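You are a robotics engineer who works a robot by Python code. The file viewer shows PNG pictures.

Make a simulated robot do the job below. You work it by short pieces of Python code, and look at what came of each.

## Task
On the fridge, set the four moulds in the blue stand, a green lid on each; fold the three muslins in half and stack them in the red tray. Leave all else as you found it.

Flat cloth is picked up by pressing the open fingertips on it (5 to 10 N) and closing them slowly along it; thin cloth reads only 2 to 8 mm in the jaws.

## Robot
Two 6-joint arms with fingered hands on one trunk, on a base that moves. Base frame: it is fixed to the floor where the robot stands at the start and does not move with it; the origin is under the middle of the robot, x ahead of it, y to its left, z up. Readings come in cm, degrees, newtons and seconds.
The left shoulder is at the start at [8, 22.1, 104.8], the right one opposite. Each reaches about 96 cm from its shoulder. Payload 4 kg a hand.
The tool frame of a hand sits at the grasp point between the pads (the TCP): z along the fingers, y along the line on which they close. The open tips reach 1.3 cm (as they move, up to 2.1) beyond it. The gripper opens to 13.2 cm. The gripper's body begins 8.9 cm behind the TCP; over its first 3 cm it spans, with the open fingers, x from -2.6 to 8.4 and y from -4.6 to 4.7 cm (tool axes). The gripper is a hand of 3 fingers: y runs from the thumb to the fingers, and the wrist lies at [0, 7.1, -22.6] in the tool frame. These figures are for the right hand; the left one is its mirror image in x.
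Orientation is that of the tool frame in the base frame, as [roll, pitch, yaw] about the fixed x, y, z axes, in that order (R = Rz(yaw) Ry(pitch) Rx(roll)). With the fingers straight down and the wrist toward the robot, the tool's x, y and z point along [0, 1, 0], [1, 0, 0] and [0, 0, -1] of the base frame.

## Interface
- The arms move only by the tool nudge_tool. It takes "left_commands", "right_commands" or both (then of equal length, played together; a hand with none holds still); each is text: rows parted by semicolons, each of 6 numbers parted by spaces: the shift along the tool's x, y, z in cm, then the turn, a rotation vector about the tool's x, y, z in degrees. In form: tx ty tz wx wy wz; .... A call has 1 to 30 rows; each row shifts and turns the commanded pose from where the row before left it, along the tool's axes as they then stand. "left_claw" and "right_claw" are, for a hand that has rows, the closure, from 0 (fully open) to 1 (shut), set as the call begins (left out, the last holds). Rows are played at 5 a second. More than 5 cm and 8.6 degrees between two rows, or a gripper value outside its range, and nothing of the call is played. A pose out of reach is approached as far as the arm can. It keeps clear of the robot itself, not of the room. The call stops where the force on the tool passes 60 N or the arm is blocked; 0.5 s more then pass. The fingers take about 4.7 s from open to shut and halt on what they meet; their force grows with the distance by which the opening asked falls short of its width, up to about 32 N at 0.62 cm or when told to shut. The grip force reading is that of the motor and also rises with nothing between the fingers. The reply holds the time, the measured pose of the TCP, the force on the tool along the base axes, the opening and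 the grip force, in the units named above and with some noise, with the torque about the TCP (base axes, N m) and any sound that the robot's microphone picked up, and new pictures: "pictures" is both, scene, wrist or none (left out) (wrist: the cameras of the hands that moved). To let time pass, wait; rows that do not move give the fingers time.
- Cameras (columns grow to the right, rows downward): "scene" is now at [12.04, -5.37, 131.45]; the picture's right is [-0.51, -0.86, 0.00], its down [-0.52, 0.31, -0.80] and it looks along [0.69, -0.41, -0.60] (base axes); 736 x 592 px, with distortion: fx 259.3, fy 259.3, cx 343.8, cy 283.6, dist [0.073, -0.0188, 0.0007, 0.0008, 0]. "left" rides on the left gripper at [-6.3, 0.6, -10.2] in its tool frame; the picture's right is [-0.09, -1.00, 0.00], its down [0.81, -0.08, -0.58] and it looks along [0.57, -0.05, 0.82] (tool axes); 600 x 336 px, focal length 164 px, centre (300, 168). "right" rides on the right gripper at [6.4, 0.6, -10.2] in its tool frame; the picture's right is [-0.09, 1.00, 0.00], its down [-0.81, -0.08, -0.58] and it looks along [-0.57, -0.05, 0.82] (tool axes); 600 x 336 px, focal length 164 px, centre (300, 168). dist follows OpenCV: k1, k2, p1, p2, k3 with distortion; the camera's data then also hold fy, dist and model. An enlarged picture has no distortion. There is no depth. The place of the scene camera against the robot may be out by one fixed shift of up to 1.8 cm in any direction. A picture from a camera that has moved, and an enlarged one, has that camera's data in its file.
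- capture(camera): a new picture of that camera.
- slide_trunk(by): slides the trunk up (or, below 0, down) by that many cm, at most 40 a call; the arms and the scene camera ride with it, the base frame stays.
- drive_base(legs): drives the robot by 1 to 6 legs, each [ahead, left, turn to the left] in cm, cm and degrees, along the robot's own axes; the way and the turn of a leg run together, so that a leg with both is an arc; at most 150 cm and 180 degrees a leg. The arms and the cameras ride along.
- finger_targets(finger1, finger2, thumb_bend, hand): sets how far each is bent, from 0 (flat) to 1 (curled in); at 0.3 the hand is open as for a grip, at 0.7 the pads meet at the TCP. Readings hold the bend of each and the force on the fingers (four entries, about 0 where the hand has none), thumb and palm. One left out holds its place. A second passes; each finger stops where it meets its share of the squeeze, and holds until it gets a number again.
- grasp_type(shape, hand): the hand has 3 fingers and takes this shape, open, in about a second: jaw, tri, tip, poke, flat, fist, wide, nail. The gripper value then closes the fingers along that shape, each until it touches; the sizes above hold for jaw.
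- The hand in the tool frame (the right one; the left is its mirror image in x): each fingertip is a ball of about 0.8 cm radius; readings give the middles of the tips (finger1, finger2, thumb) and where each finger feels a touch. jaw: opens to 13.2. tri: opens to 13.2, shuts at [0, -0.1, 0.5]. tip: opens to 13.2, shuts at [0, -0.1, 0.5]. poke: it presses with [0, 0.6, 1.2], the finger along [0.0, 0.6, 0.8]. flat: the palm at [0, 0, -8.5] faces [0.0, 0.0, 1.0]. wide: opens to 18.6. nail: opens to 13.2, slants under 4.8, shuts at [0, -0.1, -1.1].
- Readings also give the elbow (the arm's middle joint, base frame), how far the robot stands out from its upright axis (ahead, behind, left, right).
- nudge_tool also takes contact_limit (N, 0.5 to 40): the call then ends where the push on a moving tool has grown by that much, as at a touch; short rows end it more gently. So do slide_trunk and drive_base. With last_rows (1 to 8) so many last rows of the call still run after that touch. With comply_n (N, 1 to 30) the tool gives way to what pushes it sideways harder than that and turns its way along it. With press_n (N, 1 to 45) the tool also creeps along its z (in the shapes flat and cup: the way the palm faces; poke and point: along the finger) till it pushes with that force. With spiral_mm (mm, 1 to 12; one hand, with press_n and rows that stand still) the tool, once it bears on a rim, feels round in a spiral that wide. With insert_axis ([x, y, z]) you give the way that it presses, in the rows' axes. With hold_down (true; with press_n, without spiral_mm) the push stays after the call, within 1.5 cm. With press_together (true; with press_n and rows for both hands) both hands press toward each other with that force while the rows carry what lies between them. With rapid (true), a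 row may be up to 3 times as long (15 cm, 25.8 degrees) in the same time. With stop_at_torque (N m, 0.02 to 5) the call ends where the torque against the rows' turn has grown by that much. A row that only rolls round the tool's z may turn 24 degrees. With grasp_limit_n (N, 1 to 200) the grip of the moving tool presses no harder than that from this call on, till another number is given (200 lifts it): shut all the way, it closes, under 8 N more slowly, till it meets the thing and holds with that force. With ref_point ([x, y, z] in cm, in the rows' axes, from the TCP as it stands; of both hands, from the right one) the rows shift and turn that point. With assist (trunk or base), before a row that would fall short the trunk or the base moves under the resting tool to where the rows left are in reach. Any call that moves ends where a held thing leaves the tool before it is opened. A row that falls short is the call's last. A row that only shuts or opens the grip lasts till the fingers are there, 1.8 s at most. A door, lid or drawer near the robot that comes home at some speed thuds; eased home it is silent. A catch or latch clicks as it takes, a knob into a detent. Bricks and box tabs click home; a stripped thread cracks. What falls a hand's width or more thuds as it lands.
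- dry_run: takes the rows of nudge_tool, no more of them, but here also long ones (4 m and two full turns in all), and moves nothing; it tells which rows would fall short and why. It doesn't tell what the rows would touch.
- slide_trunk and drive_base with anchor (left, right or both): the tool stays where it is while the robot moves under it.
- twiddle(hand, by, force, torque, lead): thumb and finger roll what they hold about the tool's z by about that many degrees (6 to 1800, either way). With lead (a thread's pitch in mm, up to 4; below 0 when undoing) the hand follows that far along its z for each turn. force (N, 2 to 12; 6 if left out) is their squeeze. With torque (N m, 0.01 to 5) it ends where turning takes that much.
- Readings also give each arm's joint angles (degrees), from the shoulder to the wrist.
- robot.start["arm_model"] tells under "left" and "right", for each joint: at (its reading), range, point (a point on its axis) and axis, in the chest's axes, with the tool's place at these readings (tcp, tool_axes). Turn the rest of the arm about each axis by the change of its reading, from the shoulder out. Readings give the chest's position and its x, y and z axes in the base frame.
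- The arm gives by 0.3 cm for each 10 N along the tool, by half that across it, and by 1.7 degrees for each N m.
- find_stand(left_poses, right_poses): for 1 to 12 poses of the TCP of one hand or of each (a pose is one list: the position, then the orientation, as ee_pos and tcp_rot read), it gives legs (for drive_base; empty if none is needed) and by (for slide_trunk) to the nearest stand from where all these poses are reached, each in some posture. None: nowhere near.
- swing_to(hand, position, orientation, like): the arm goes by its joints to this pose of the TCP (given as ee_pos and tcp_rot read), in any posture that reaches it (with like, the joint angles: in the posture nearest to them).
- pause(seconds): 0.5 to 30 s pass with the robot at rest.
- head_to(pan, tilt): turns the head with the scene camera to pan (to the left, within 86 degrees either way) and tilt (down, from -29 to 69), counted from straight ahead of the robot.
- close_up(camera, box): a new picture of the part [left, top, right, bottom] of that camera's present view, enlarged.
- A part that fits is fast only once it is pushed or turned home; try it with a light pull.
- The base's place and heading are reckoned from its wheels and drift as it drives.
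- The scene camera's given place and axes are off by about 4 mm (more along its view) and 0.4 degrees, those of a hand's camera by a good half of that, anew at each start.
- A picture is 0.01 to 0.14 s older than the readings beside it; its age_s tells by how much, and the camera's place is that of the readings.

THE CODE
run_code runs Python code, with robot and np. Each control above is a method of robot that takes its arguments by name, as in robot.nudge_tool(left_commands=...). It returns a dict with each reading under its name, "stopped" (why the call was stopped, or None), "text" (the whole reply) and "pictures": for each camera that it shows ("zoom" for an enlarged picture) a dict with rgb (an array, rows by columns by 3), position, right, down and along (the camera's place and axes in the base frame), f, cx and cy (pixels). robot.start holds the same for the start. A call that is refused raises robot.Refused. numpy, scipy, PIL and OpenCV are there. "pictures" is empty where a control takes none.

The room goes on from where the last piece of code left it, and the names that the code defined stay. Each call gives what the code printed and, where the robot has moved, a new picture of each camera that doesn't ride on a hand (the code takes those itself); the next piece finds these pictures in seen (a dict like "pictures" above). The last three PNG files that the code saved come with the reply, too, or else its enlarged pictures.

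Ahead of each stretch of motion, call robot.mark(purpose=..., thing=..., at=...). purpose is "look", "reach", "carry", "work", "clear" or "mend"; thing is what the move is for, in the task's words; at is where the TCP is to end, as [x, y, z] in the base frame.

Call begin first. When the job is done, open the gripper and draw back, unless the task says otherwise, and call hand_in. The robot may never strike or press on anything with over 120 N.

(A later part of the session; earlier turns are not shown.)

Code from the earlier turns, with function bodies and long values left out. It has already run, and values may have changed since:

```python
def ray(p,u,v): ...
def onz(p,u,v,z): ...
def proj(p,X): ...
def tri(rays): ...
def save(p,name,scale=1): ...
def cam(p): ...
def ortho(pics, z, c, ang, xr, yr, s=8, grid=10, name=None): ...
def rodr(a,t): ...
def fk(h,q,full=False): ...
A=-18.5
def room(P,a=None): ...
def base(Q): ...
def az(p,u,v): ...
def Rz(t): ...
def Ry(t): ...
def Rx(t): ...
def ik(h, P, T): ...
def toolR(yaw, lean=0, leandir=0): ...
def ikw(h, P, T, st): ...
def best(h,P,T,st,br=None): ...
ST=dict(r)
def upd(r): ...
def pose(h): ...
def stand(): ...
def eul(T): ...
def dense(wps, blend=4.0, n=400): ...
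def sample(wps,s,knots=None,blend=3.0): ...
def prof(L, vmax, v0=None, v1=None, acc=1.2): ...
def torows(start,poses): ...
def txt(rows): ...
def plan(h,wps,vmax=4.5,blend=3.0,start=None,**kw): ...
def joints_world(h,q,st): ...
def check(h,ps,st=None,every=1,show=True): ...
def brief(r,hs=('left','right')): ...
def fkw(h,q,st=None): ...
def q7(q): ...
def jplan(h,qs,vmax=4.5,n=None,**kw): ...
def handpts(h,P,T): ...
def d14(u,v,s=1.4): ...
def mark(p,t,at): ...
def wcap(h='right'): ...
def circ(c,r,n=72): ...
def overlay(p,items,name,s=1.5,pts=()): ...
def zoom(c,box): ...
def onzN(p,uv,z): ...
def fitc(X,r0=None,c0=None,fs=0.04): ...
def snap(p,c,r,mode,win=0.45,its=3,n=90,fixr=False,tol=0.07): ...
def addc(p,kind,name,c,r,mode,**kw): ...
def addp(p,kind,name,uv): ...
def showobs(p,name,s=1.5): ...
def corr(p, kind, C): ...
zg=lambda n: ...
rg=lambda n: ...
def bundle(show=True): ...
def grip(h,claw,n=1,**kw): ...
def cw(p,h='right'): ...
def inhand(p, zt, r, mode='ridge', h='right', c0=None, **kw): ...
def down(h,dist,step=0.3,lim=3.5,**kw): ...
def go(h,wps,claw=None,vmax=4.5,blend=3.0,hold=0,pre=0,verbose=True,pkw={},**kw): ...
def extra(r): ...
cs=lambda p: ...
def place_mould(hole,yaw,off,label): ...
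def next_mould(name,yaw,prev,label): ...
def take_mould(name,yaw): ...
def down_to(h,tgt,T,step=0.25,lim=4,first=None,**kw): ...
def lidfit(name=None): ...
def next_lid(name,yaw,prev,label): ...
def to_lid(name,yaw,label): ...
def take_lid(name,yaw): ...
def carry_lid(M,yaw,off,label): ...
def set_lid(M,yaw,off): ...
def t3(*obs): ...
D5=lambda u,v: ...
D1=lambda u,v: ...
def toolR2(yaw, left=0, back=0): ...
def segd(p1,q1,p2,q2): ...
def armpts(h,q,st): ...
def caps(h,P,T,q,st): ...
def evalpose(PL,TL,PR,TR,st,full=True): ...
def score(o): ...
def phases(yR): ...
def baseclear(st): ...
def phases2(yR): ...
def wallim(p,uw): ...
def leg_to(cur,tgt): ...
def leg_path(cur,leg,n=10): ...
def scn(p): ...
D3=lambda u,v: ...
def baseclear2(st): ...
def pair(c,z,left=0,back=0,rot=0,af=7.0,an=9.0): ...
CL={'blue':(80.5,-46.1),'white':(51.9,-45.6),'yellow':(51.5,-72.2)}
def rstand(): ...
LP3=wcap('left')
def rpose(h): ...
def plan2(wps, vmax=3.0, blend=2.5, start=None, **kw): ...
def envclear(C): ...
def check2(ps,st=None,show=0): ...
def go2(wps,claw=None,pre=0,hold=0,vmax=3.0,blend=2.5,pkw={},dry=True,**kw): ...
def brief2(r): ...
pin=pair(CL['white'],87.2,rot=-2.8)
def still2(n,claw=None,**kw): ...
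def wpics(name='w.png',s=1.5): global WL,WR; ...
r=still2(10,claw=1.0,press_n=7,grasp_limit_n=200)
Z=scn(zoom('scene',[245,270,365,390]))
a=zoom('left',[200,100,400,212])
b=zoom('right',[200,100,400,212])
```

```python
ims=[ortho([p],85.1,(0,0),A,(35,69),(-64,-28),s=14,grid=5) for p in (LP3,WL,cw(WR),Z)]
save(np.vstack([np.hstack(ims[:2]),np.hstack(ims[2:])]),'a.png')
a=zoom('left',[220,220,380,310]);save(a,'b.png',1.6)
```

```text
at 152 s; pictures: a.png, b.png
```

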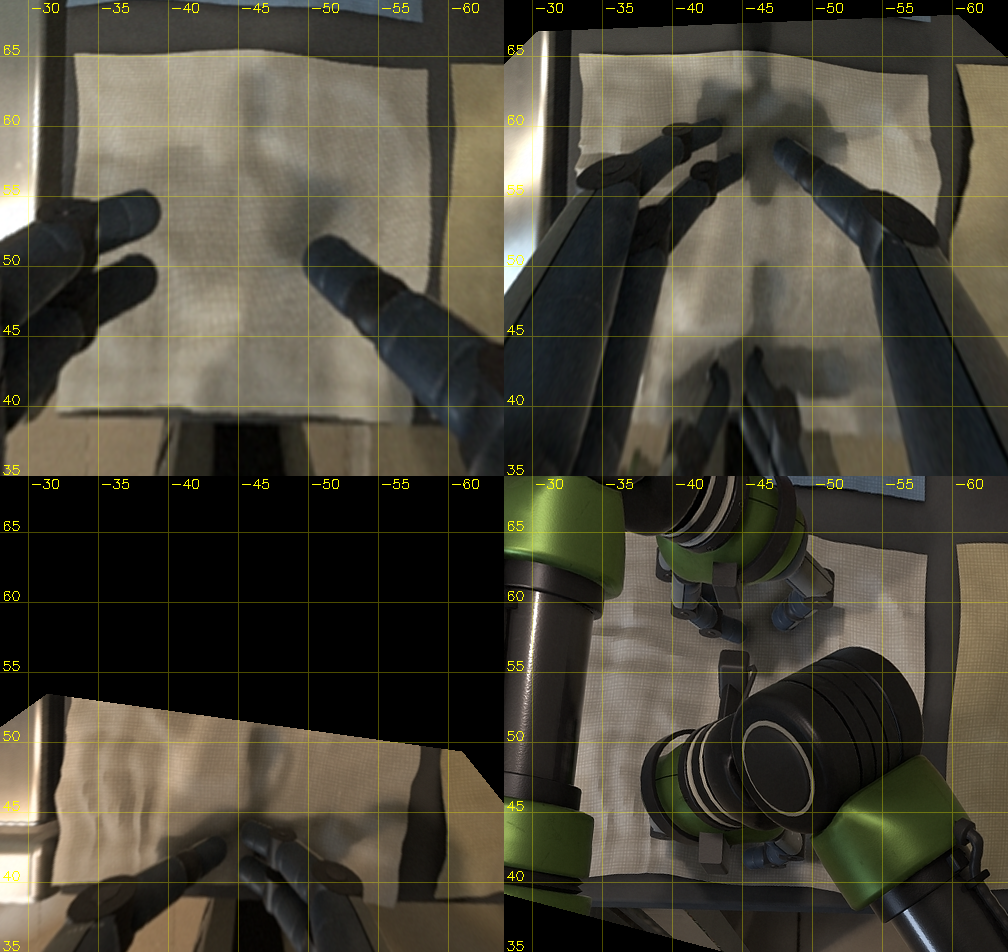

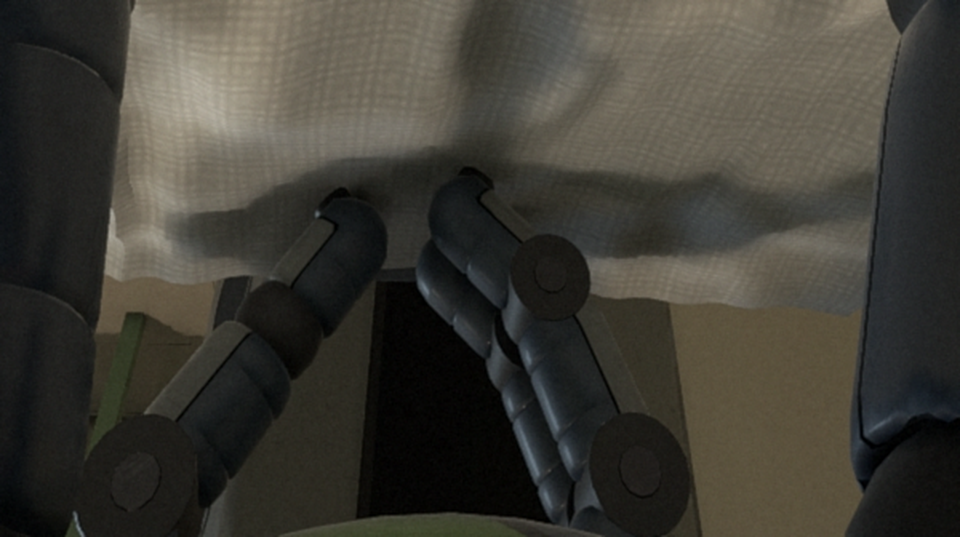

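```python
r=still2(3,press_n=8)
r=still2(8,claw=1.0,press_n=8)
def wz(name='w.png'):
    a=zoom('left',[200,100,400,212]);b=zoom('right',[200,100,400,212]);c=zoom('left',[220,220,380,310]);save(np.vstack([a['rgb'],b['rgb'],c['rgb']]),name,1.2)
wz();wpics('a.png',1.3)
```

```text
t 153.4 stopped None
left [ 58.9  -45.69  86.52] F [0.7, 3.7, 8.0] w 0.54 gf 0.0 ff [0.0, 0.0, 0.0, 0.0, 0.0, 0.0] tips [[-1.16, 1.96, 0.62], [1.19, 0.3, 0.46], [0.12, -1.29, 0.38]]
right [ 43.   -44.99  86.23] F [-0.2, 0.1, 1.0] w 0.0 gf 31.9 ff [0.0, 0.0, 0.0, 0.1, 0.0, 0.0] tips [[1.18, -0.26, 0.15], [-1.16, -0.32, 0.14], [0.01, -0.01, 0.0]]
EXTRA {'right_mean force': [-0.2, 1.46, 3.56]}
t 155.2 stopped None
left [ 58.89 -45.74  86.21] F [3.1, 2.0, 4.5] w 0.0 gf 32.4 ff [0.0, 0.0, 0.0, 0.1, 0.1, 0.1] tips [[-1.28, 0.27, 0.23], [1.22, -0.18, 0.31], [-0.01, 0.25, -0.12]]
right [ 43.   -45.02  86.16] F [-1.0, -2.0, 6.9] w 0.0 gf 32.2 ff [0.0, 0.0, 0.1, 0.0, 0.0, 0.1] tips [[1.18, -0.26, 0.15], [-1.16, -0.32, 0.14], [0.01, -0.01, 0.0]]
EXTRA {'right_mean force': [-1.18, -2.14, 7.23]}
at 155 s; pictures: scene, w.png, a.png
```

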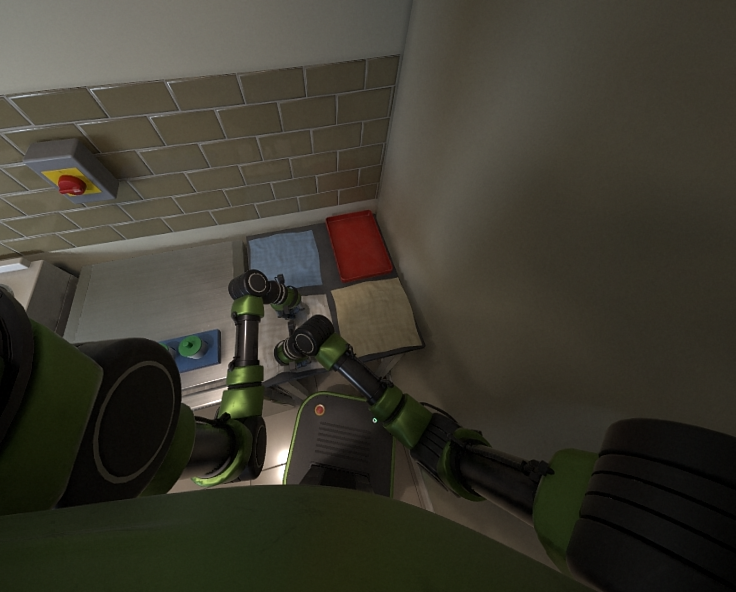

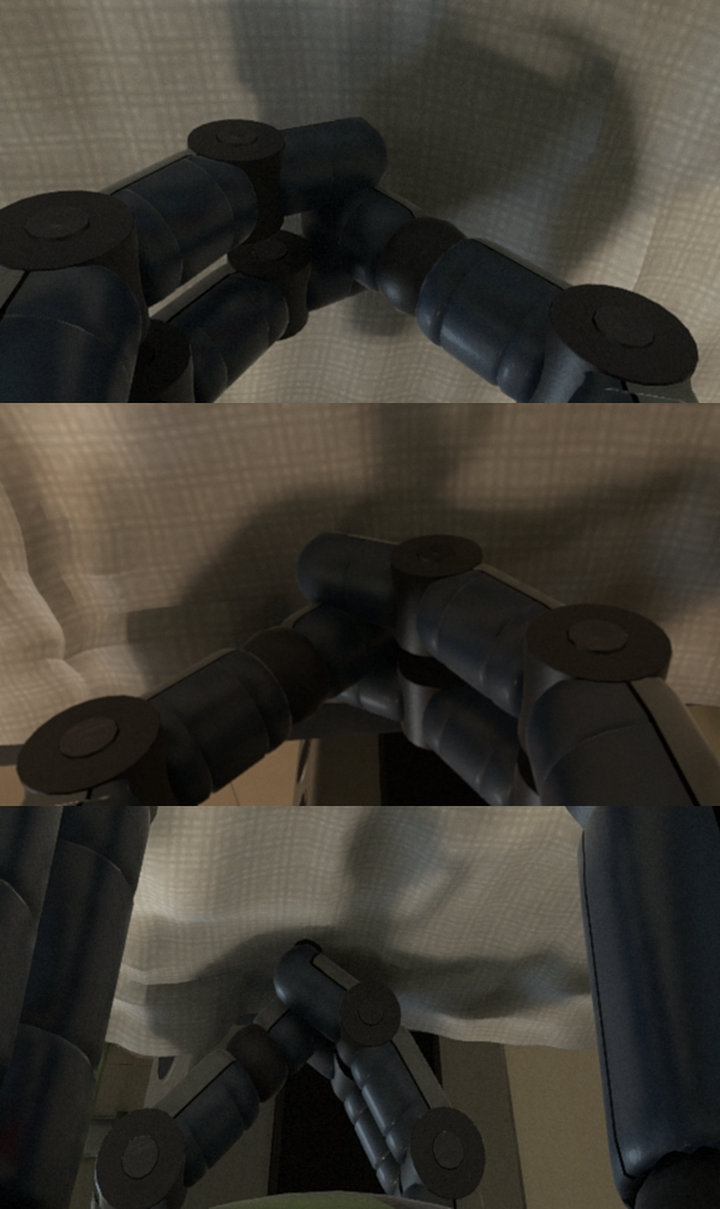

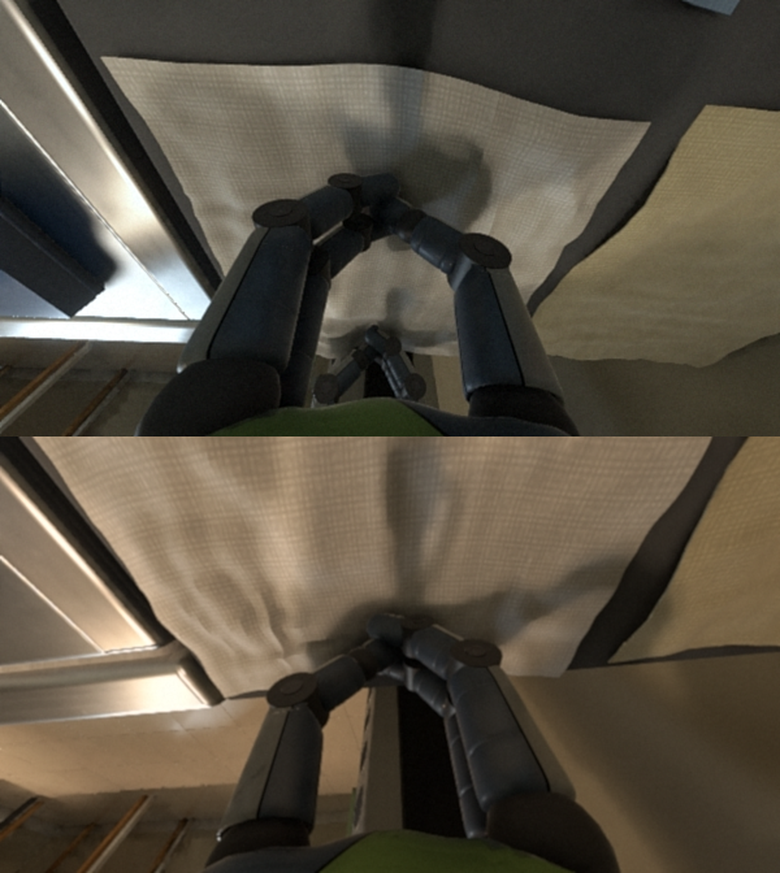

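```python
mark('mend','white muslin: pinch anew, wider',base(pin[0]))
up='0 0 -0.9 0 0 0; 0 0 -0.8 0 0 0'+'; 0 0 0 0 0 0'*1
r=upd(robot.nudge_tool(left_commands=up,right_commands=up,left_claw=0.2,right_claw=0.2));brief2(r)
r=upd(robot.pause(seconds=1.5));brief2(r)
wpics('a.png',1.3);wz()
Z=scn(zoom('scene',[245,270,365,390]))
ims=[ortho([p],85.1,(0,0),A,(35,69),(-64,-28),s=14,grid=5) for p in (WL,cw(WR))]
save(np.hstack(ims),'b.png')
```

```text
t 156.4 stopped None
left [ 58.92 -45.73  87.68] F [2.0, -0.3, -0.4] w 10.48 gf 0.0 ff [0.0, 0.0, 0.0, 0.0, 0.0, 0.0] tips [[-1.21, 6.01, 0.43], [1.26, 6.04, 0.58], [-0.02, -6.08, 0.41]]
right [ 43.05 -44.93  87.61] F [0.1, 0.6, 0.1] w 10.58 gf 0.1 ff [0.0, 0.0, 0.0, 0.1, 0.0, 0.1] tips [[1.27, 5.99, 0.59], [-1.15, 6.04, 0.59], [0.0, -6.26, 0.48]]
t 158.0 stopped None
left [ 58.91 -45.73  87.67] F [1.8, -0.4, -0.1] w 10.58 gf 0.1 ff [0.0, 0.0, 0.0, 0.1, 0.0, 0.0] tips [[-1.14, 6.08, 0.5], [1.22, 6.08, 0.56], [0.02, -6.21, 0.51]]
right [ 43.05 -44.94  87.59] F [0.1, 0.6, -0.1] w 10.56 gf 0.1 ff [0.0, 0.1, 0.1, 0.0, 0.0, 0.0] tips [[1.27, 5.99, 0.59], [-1.21, 6.11, 0.63], [0.0, -6.26, 0.48]]
EXTRA {'right_mean force': [0.02, 0.5, 0.04]}
at 158 s; pictures: scene, a.png, w.png, b.png
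```

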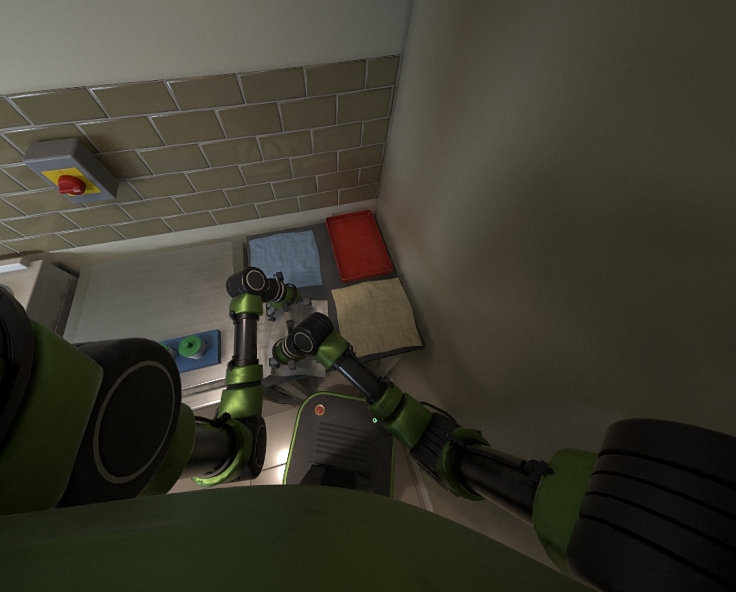

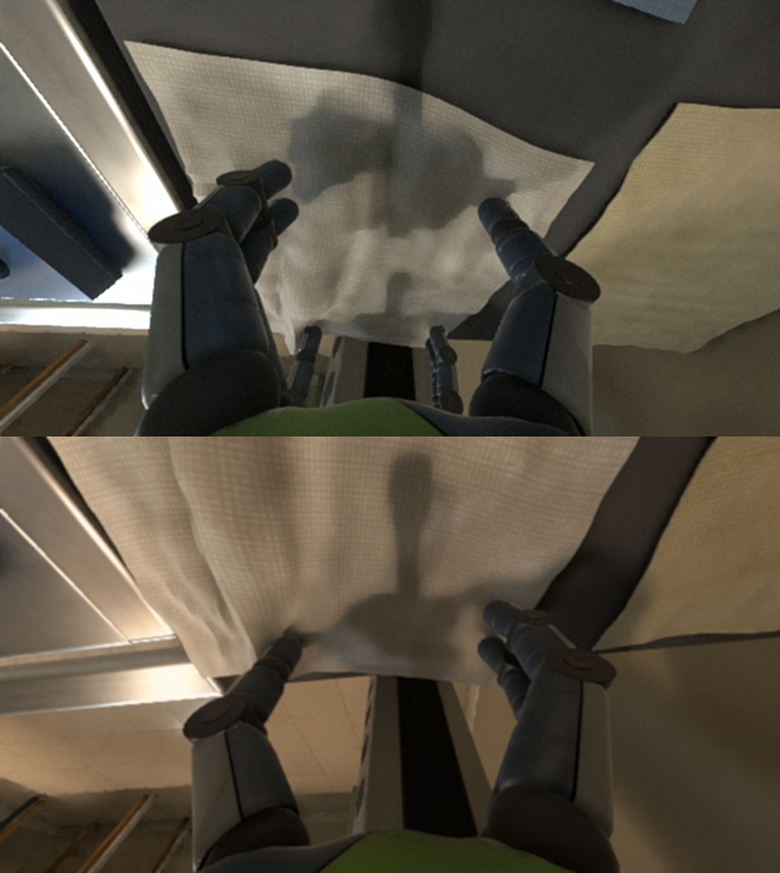

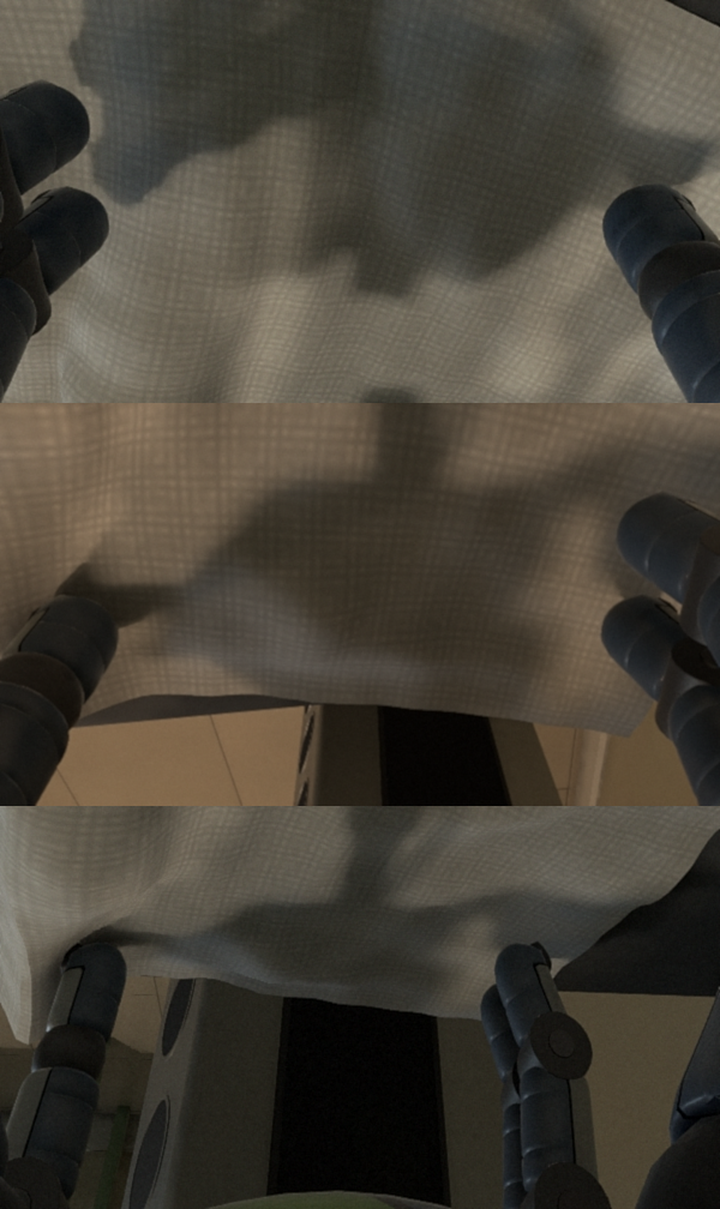

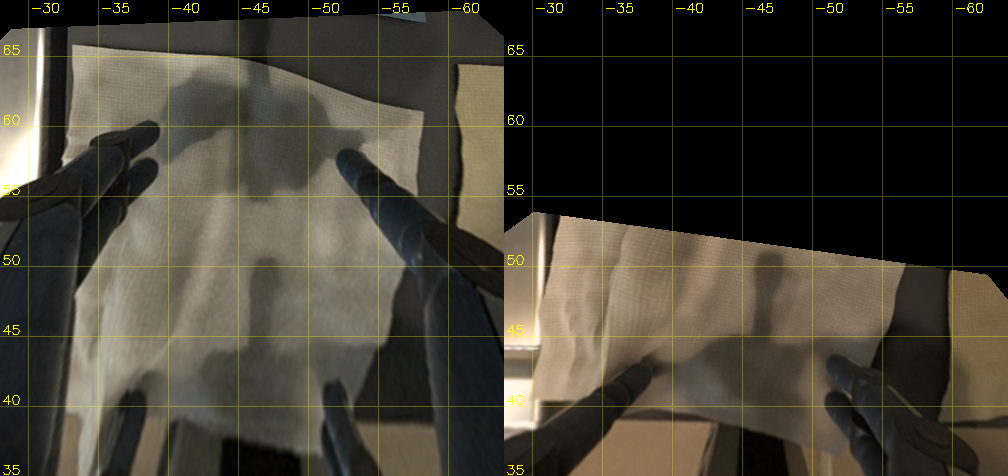

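```python
a=zoom('left',[190,200,310,290]);b=zoom('right',[110,60,290,220]);save(np.vstack([a['rgb'],b['rgb']]),'w.png',1.6)
Z=scn(zoom('scene',[240,280,350,395]));save(Z,'a.png',1.4)
```

```text
at 158 s; pictures: w.png, a.png
```

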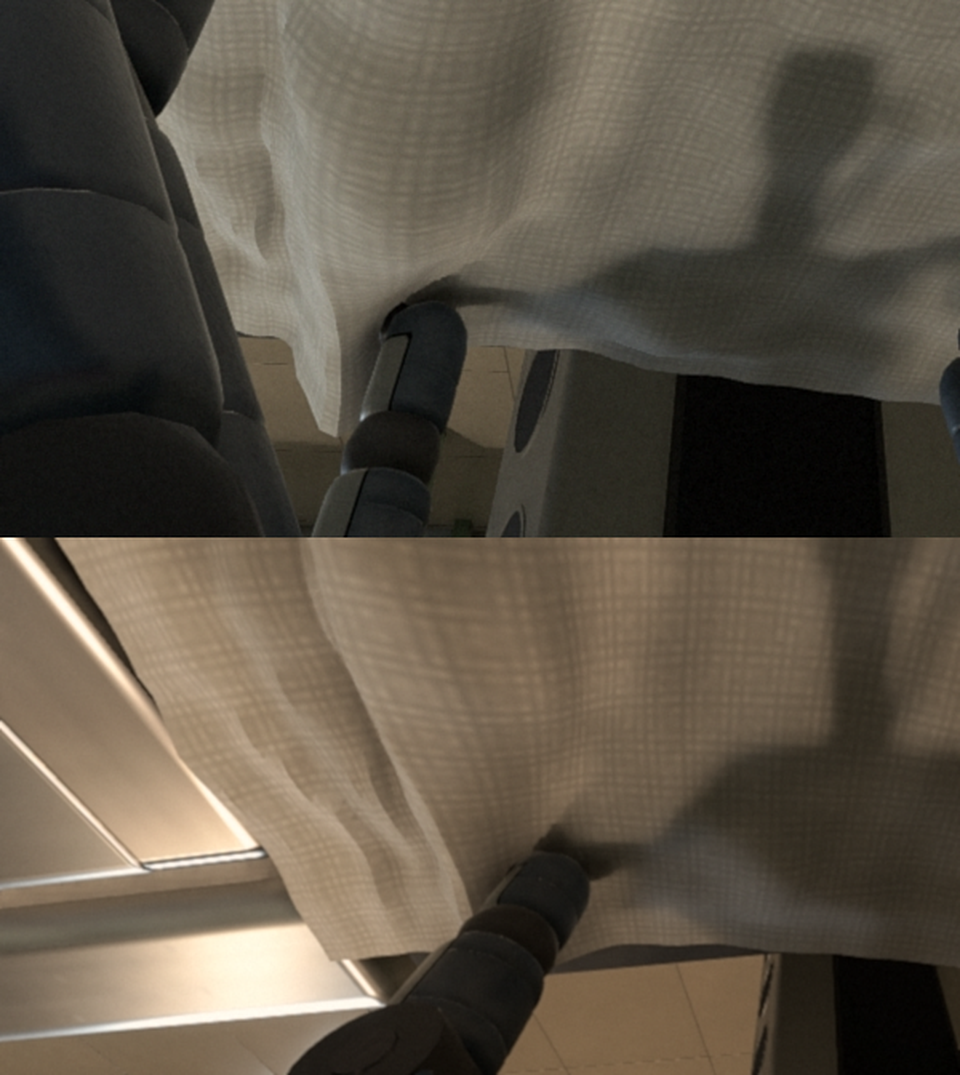

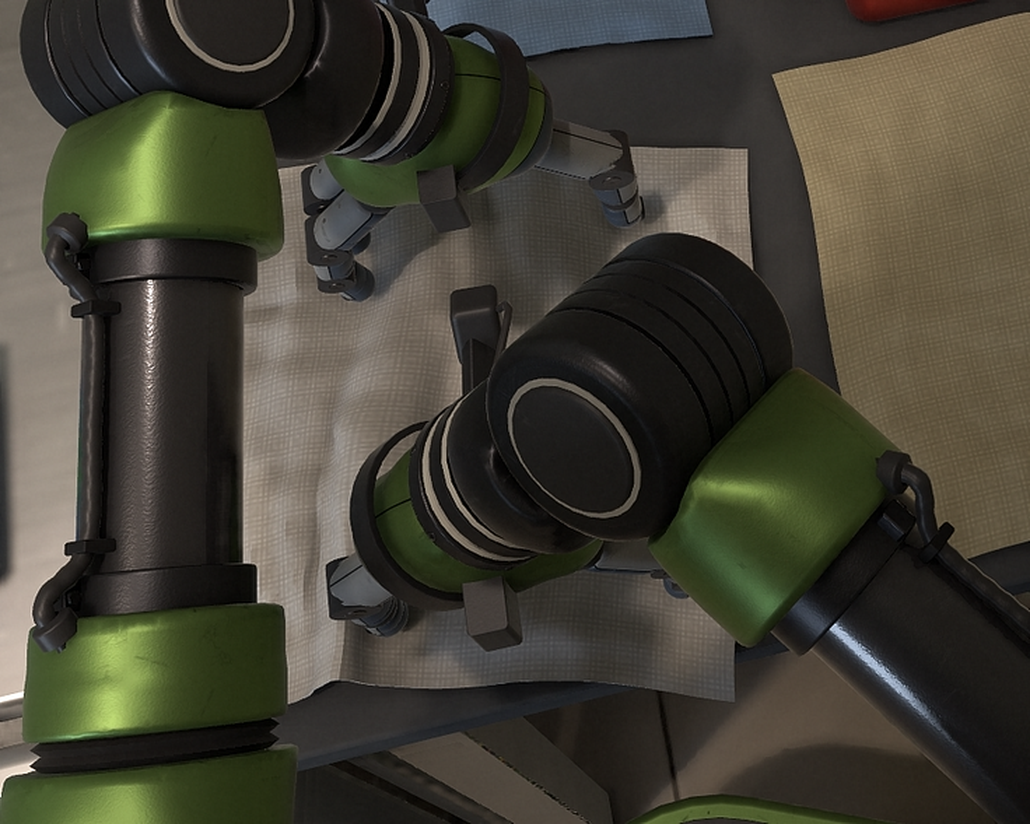

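```python
mark('mend','white muslin: smooth it straight',base([43,-49,86.5]))
rows=[[0,0,0.8,0,0,0]]+[[0]*6]*3+[[-0.0,0.5,0,0,0,0]]*8+[[0]*6]
r=upd(robot.nudge_tool(right_commands=txt(np.array(rows,float)),press_n=6));brief2(r);print(r['right_wrist_torque'])
wpics('a.png',1.3)
ims=[ortho([p],85.1,(0,0),A,(35,69),(-64,-28),s=14,grid=5) for p in (WL,cw(WR))]
save(np.hstack(ims),'b.png')
```

```text
t 161.2 stopped None
left [ 58.89 -45.76  87.69] F [1.6, -0.4, 0.1] w 10.58 gf 0.0 ff [0.1, 0.0, 0.0, 0.0, 0.1, 0.1] tips [[-1.14, 6.08, 0.5], [1.22, 6.08, 0.56], [0.02, -6.21, 0.51]]
right [ 42.86 -48.87  86.37] F [1.2, 1.4, 4.0] w 10.58 gf 0.1 ff [0.0, 0.0, 0.1, 0.0, 0.1, 0.0] tips [[1.17, 6.7, 0.4], [-1.23, 6.05, 0.56], [-0.01, -6.33, 0.48]]
[-0.16, 0.09, 0.05]
at 161 s; pictures: scene, a.png, b.png
```

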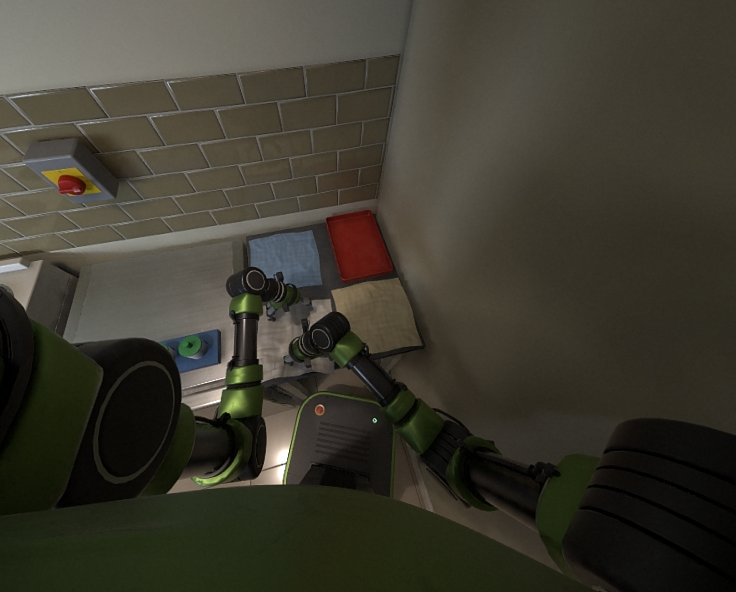

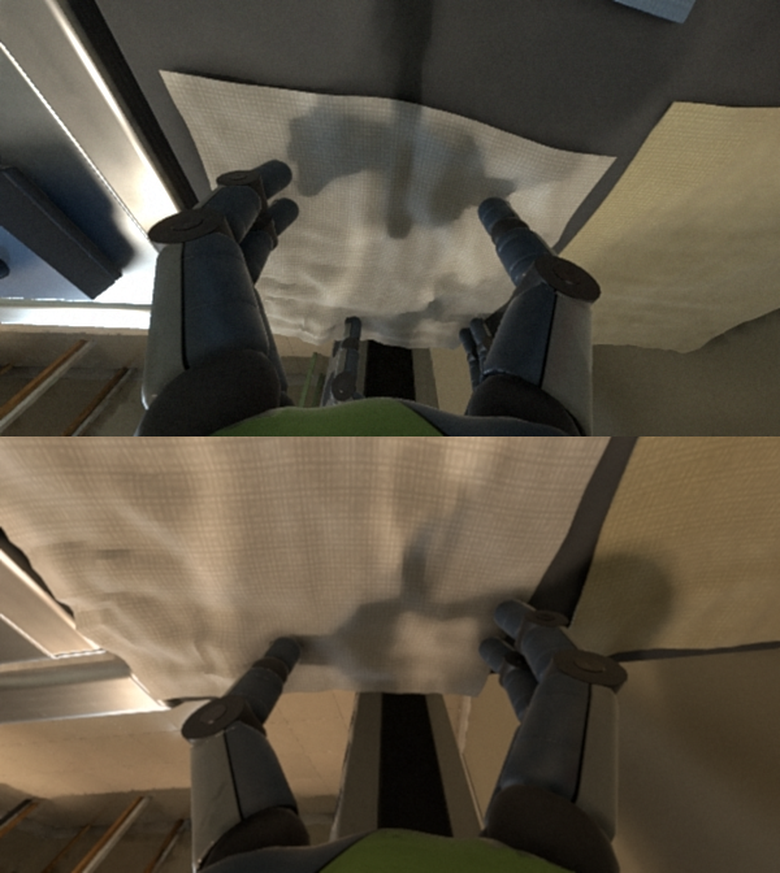

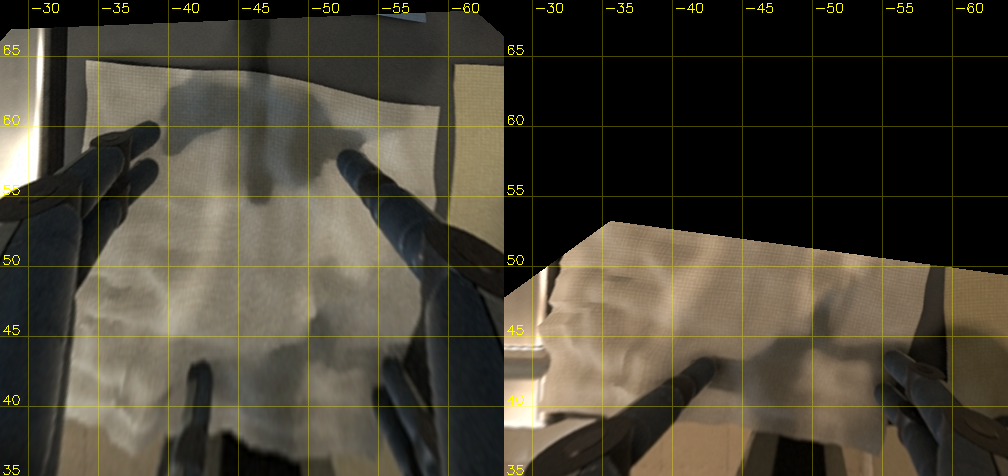

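```python
cW=(50.6,-44.8);rot=-8
PL,TL=rpose('left');PR,TR=rpose('right')
mark('mend','white muslin: pinch anew, wider',base(pair(cW,86.5,rot=rot,af=7.7,an=8.3)[0]))
r=go2([(PL,TL,PR+[0,0,2.6],TR),pair(cW,88.7,rot=rot,af=7.7,an=8.3),pair(cW,86.8,rot=rot,af=7.7,an=8.3)],vmax=2,blend=1.2)
r=still2(5,press_n=8);print(r['left_wrist_torque'],r['right_wrist_torque'])
wpics('b.png',1.2)
mark('work','white muslin: pinch on the midline',base(pair(cW,86.5,rot=rot,af=7.7,an=8.3)[0]))
for cl in (0.28,0.36,0.44):
    r=still2(1,claw=cl,press_n=8)
wpics('a.png',1.4)
```

```text
rows 6 {'m': 17.5, 'D': 52.3, 'self': 1.5, 'env': 5.0}
t 162.9 stopped None
left [ 58.28 -45.85  86.82] F [1.6, 0.2, 0.7] w 10.58 gf 0.0 ff [0.1, 0.1, 0.0, 0.0, 0.1, 0.0] tips [[-1.14, 6.08, 0.5], [1.22, 6.08, 0.56], [0.02, -6.21, 0.51]]
right [ 42.35 -43.73  86.63] F [0.4, 0.7, 0.7] w 10.37 gf 0.1 ff [0.0, 0.1, 0.0, 0.0, 0.0, 0.1] tips [[1.1, 6.13, 0.56], [-1.23, 6.05, 0.56], [0.0, -6.19, 0.41]]
t 164.3 stopped None
left [ 58.2  -45.89  86.34] F [0.8, 0.3, 8.0] w 10.54 gf 0.1 ff [0.1, 0.0, 0.0, 0.0, 0.2, 0.0] tips [[-1.14, 6.08, 0.5], [1.22, 6.08, 0.56], [0.02, -6.21, 0.51]]
right [ 42.36 -43.68  86.41] F [0.0, -0.5, 9.1] w 10.74 gf 0.0 ff [0.0, 0.0, 0.1, 0.0, 0.1, 0.1] tips [[1.25, 6.26, 0.52], [-1.23, 6.05, 0.56], [0.0, -6.19, 0.41]]
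EXTRA {'right_mean force': [-0.05, 0.54, 6.16]}
[0.04, 0.17, -0.01] [-0.15, 0.16, 0.02]
t 165.5 stopped None
left [ 58.24 -45.74  86.34] F [2.7, 4.9, 8.7] w 4.22 gf 4.0 ff [0.1, 0.0, 0.0, 0.0, 0.0, 0.0] tips [[-1.21, 3.31, 0.4], [1.2, 2.53, 0.4], [-0.01, -2.3, 0.28]]
right [ 42.29 -43.83  86.37] F [-2.2, -5.0, 10.2] w 4.24 gf 5.5 ff [0.1, 0.0, 0.0, 0.1, 0.0, 0.0] tips [[1.2, 2.6, 0.43], [-1.21, 3.34, 0.35], [0.03, -2.15, 0.13]]
t 167.0 stopped None
left [ 58.21 -45.84  86.35] F [1.9, 1.2, 2.7] w 4.75 gf 16.7 ff [0.0, 0.1, 0.0, 0.1, 0.1, 0.1] tips [[-1.15, 2.97, 0.29], [1.18, 3.07, 0.44], [-0.03, -2.86, 0.2]]
right [ 42.34 -43.68  86.47] F [-0.8, -1.5, 7.7] w 8.1 gf 26.4 ff [0.0, 0.0, 0.0, 0.1, 0.1, 0.0] tips [[1.2, 5.23, 0.5], [-1.2, 5.12, 0.51], [-0.08, -4.6, 0.4]]
t 169.2 stopped None
left [ 58.19 -45.9   86.29] F [1.4, 1.4, 6.3] w 2.66 gf 2.9 ff [0.1, 0.0, 0.0, 0.0, 0.0, 0.1] tips [[-1.12, 1.69, 0.29], [1.24, 1.62, 0.24], [-0.04, -1.83, 0.23]]
right [ 42.31 -43.89  86.41] F [-2.0, -4.1, 8.7] w 4.46 gf 3.5 ff [0.1, 0.0, 0.0, 0.0, 0.0, 0.0] tips [[1.26, 2.96, 0.42], [-1.13, 3.77, 0.56], [0.01, -2.31, 0.17]]
at 169 s; pictures: scene, b.png, a.png
```

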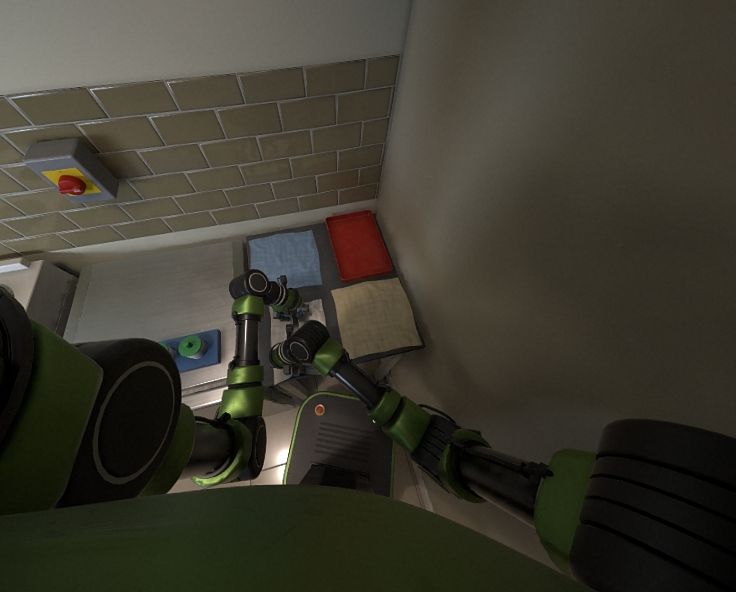

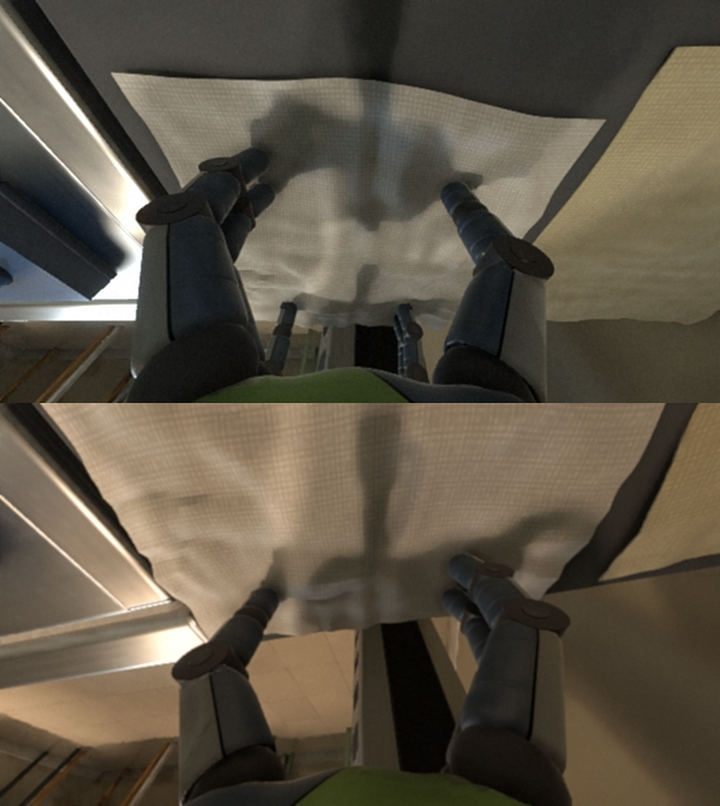

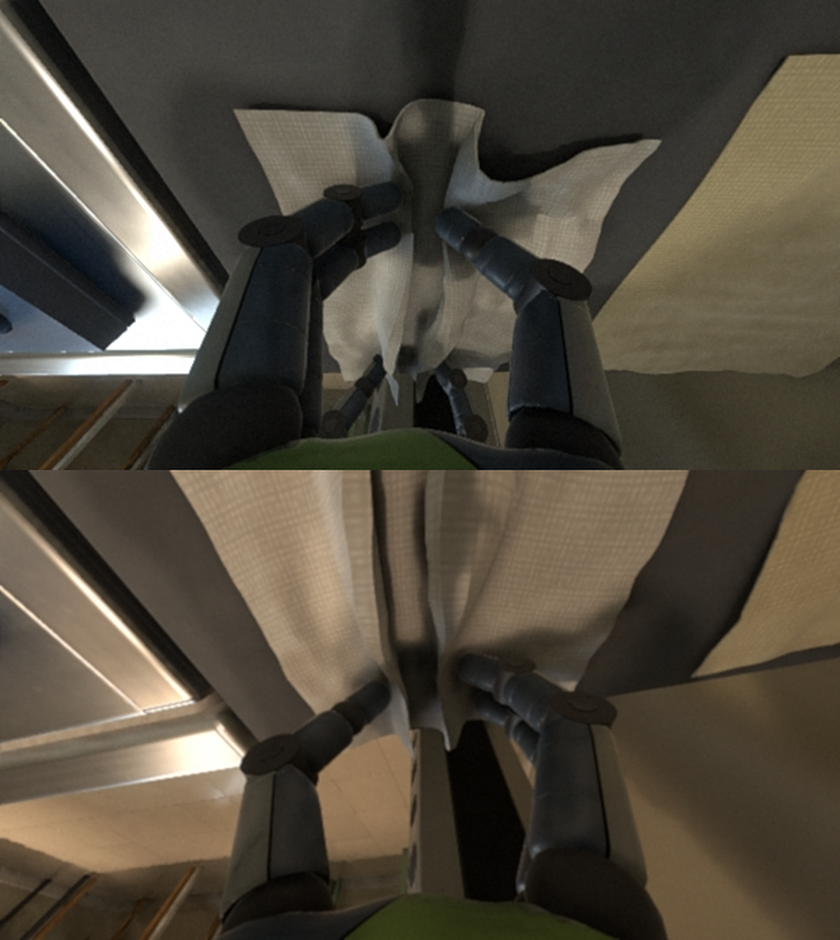

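```python
a=zoom('left',[150,50,490,240]);b=zoom('right',[170,50,430,220]);c=zoom('left',[220,210,380,300]);save(np.vstack([a['rgb'],b['rgb'],c['rgb']]),'w.png',1.3)
Z=scn(zoom('scene',[240,280,350,395]));save(Z,'a.png',1.3)
ims=[ortho([p],85.1,(0,0),A,(35,69),(-64,-28),s=14,grid=5) for p in (WL,cw(WR))]
save(np.hstack(ims),'b.png')
```

```text
at 169 s; pictures: w.png, a.png, b.png
```

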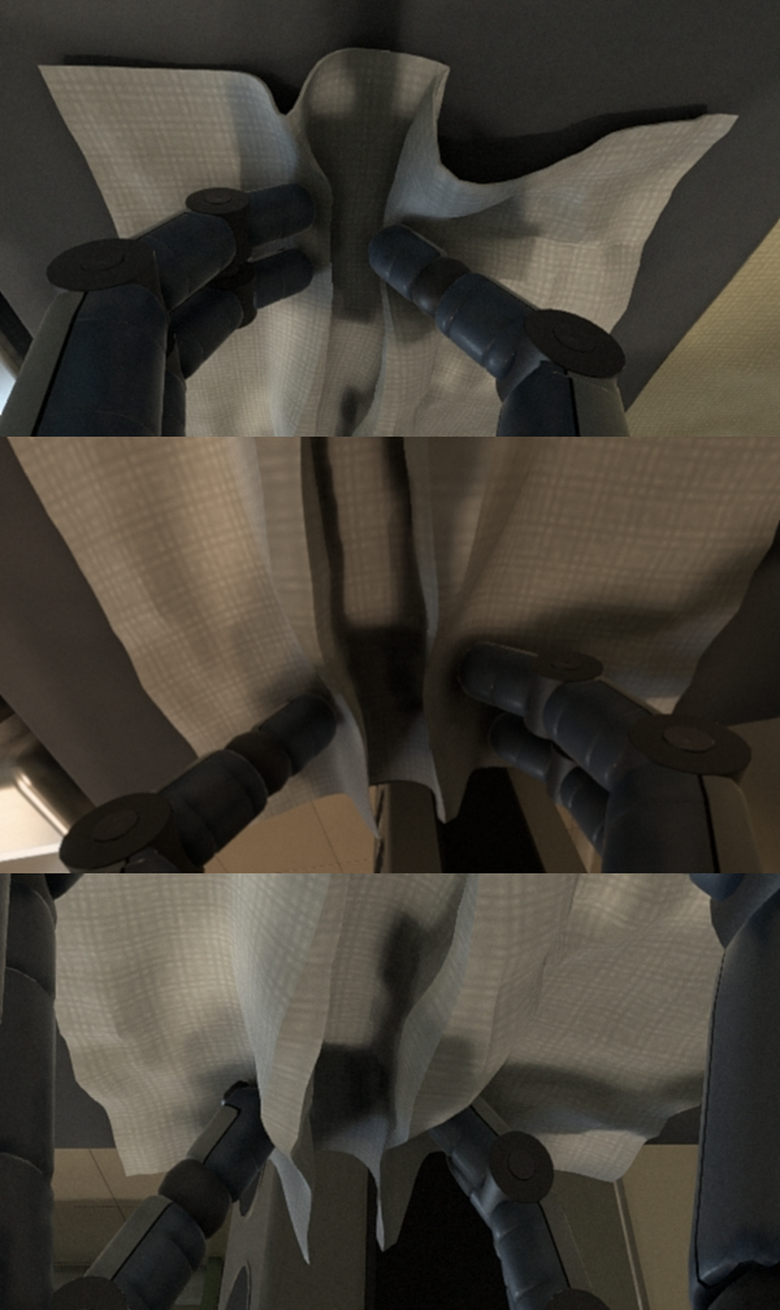

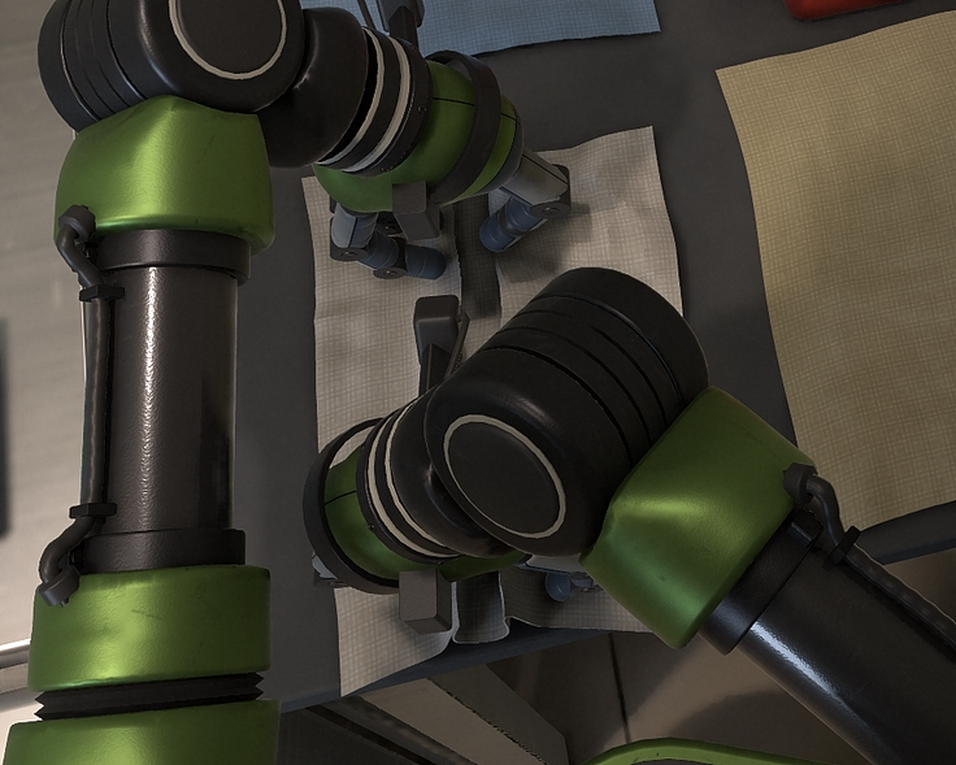

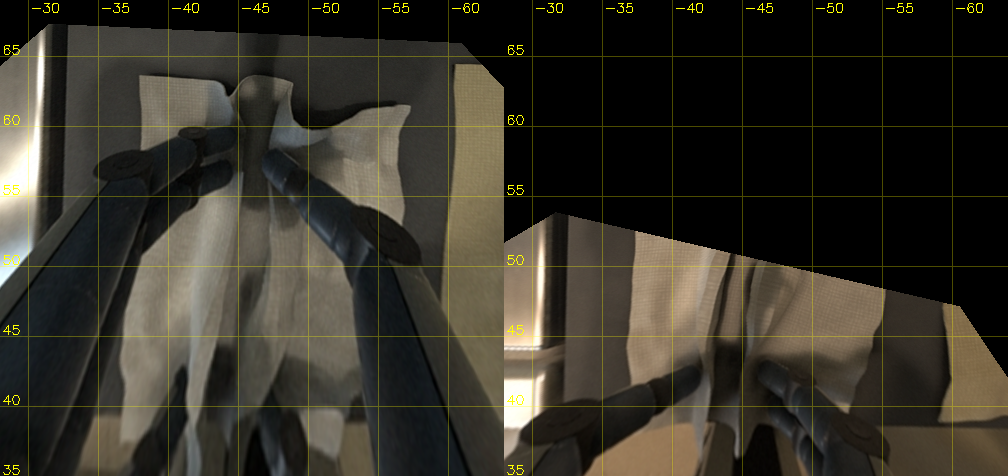

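```python
mark('mend','white muslin: smooth out the double pleat',base(pair(cW,86.5,rot=rot,af=7.7,an=8.3)[0]))
r=still2(6,claw=0.15,press_n=5)
wpics('a.png',1.4)
ims=[ortho([p],85.1,(0,0),A,(35,69),(-64,-28),s=14,grid=5) for p in (WL,cw(WR))]
save(np.hstack(ims),'b.png')
```

```text
t 171.9 stopped None
left [ 58.24 -45.79  86.46] F [1.9, 2.1, 4.5] w 5.98 gf 1.3 ff [0.0, 0.1, 0.0, 0.1, 0.0, 0.1] tips [[-1.18, 4.14, 0.46], [1.14, 3.66, 0.46], [0.02, -3.81, 0.44]]
right [ 42.38 -43.65  86.49] F [-0.6, -0.2, 8.1] w 10.38 gf 2.8 ff [0.0, 0.0, 0.0, 0.0, 0.0, 0.0] tips [[1.22, 5.87, 0.62], [-1.2, 5.9, 0.6], [0.05, -5.71, 0.49]]
EXTRA {'right_mean force': [-0.94, -1.01, 6.35]}
at 172 s; pictures: scene, a.png, b.png
```

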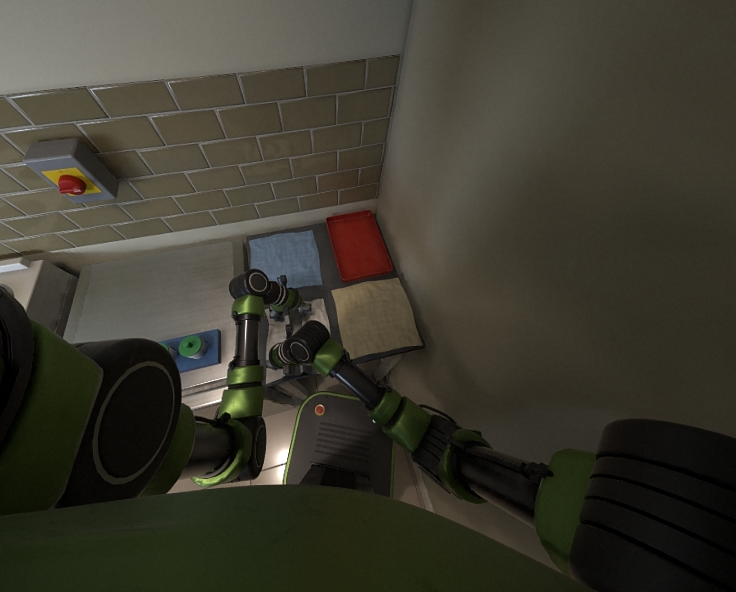

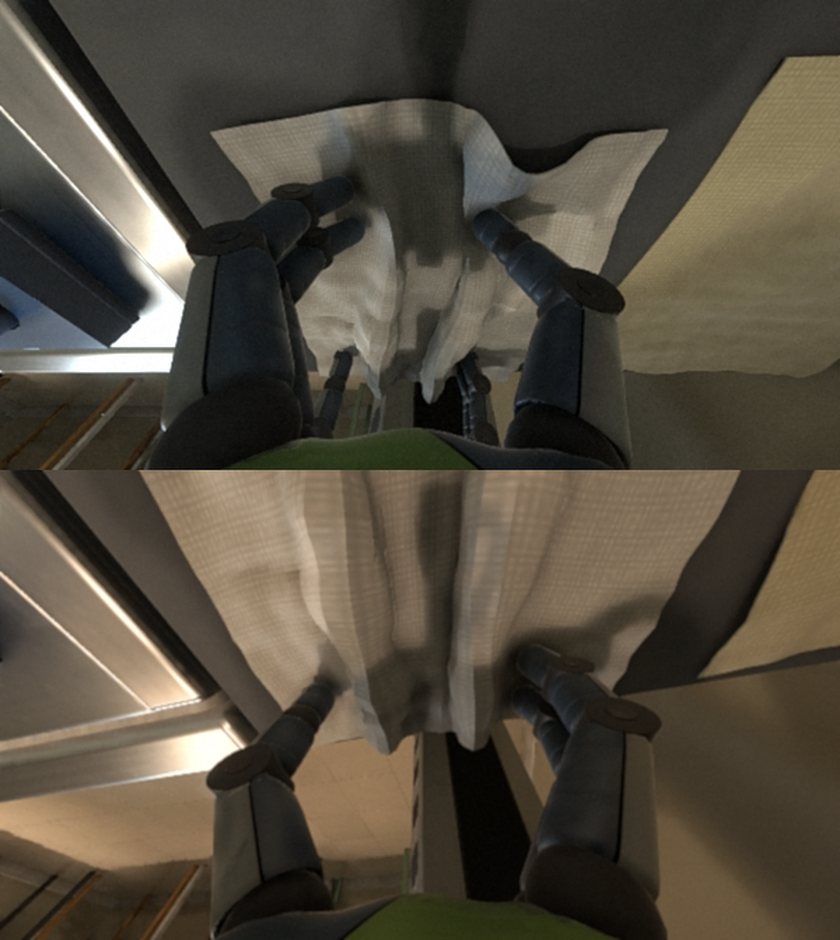

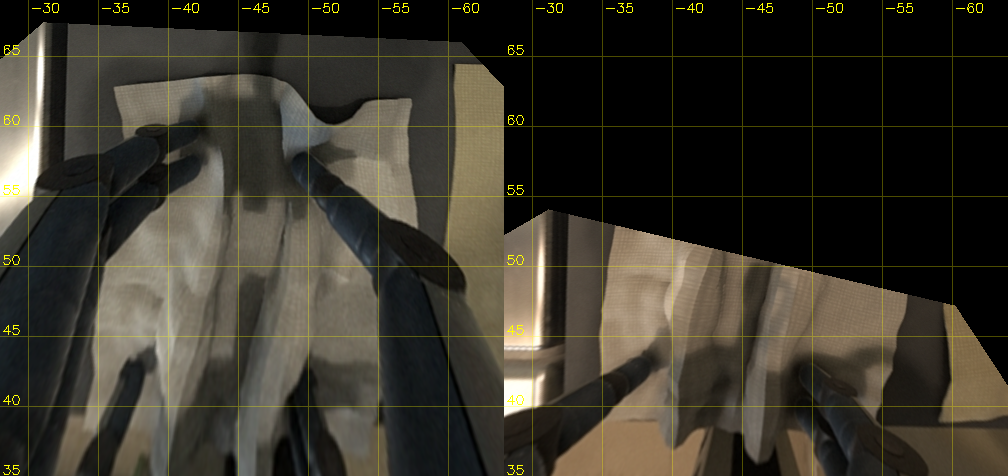

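```python
r=still2(8,claw=0.0,press_n=3.5)
wpics('a.png',1.4)
ims=[ortho([p],85.1,(0,0),A,(35,69),(-64,-28),s=14,grid=5) for p in (WL,cw(WR))]
save(np.hstack(ims),'b.png')
```

```text
t 174.8 stopped None
left [ 58.23 -45.82  86.36] F [1.3, 0.0, 3.5] w 13.2 gf 0.0 ff [0.0, 0.1, 0.0, 0.1, 0.1, 0.0] tips [[-1.21, 7.39, 0.55], [1.21, 7.46, 0.58], [0.01, -7.54, 0.38]]
right [ 42.32 -43.75  86.4 ] F [0.5, 1.0, 3.3] w 13.14 gf 0.0 ff [0.1, 0.0, 0.0, 0.0, 0.0, 0.0] tips [[1.2, 7.36, 0.56], [-1.3, 7.35, 0.58], [0.02, -7.36, 0.42]]
EXTRA {'right_mean force': [-0.02, 0.66, 4.02]}
at 175 s; pictures: scene, a.png, b.png
```

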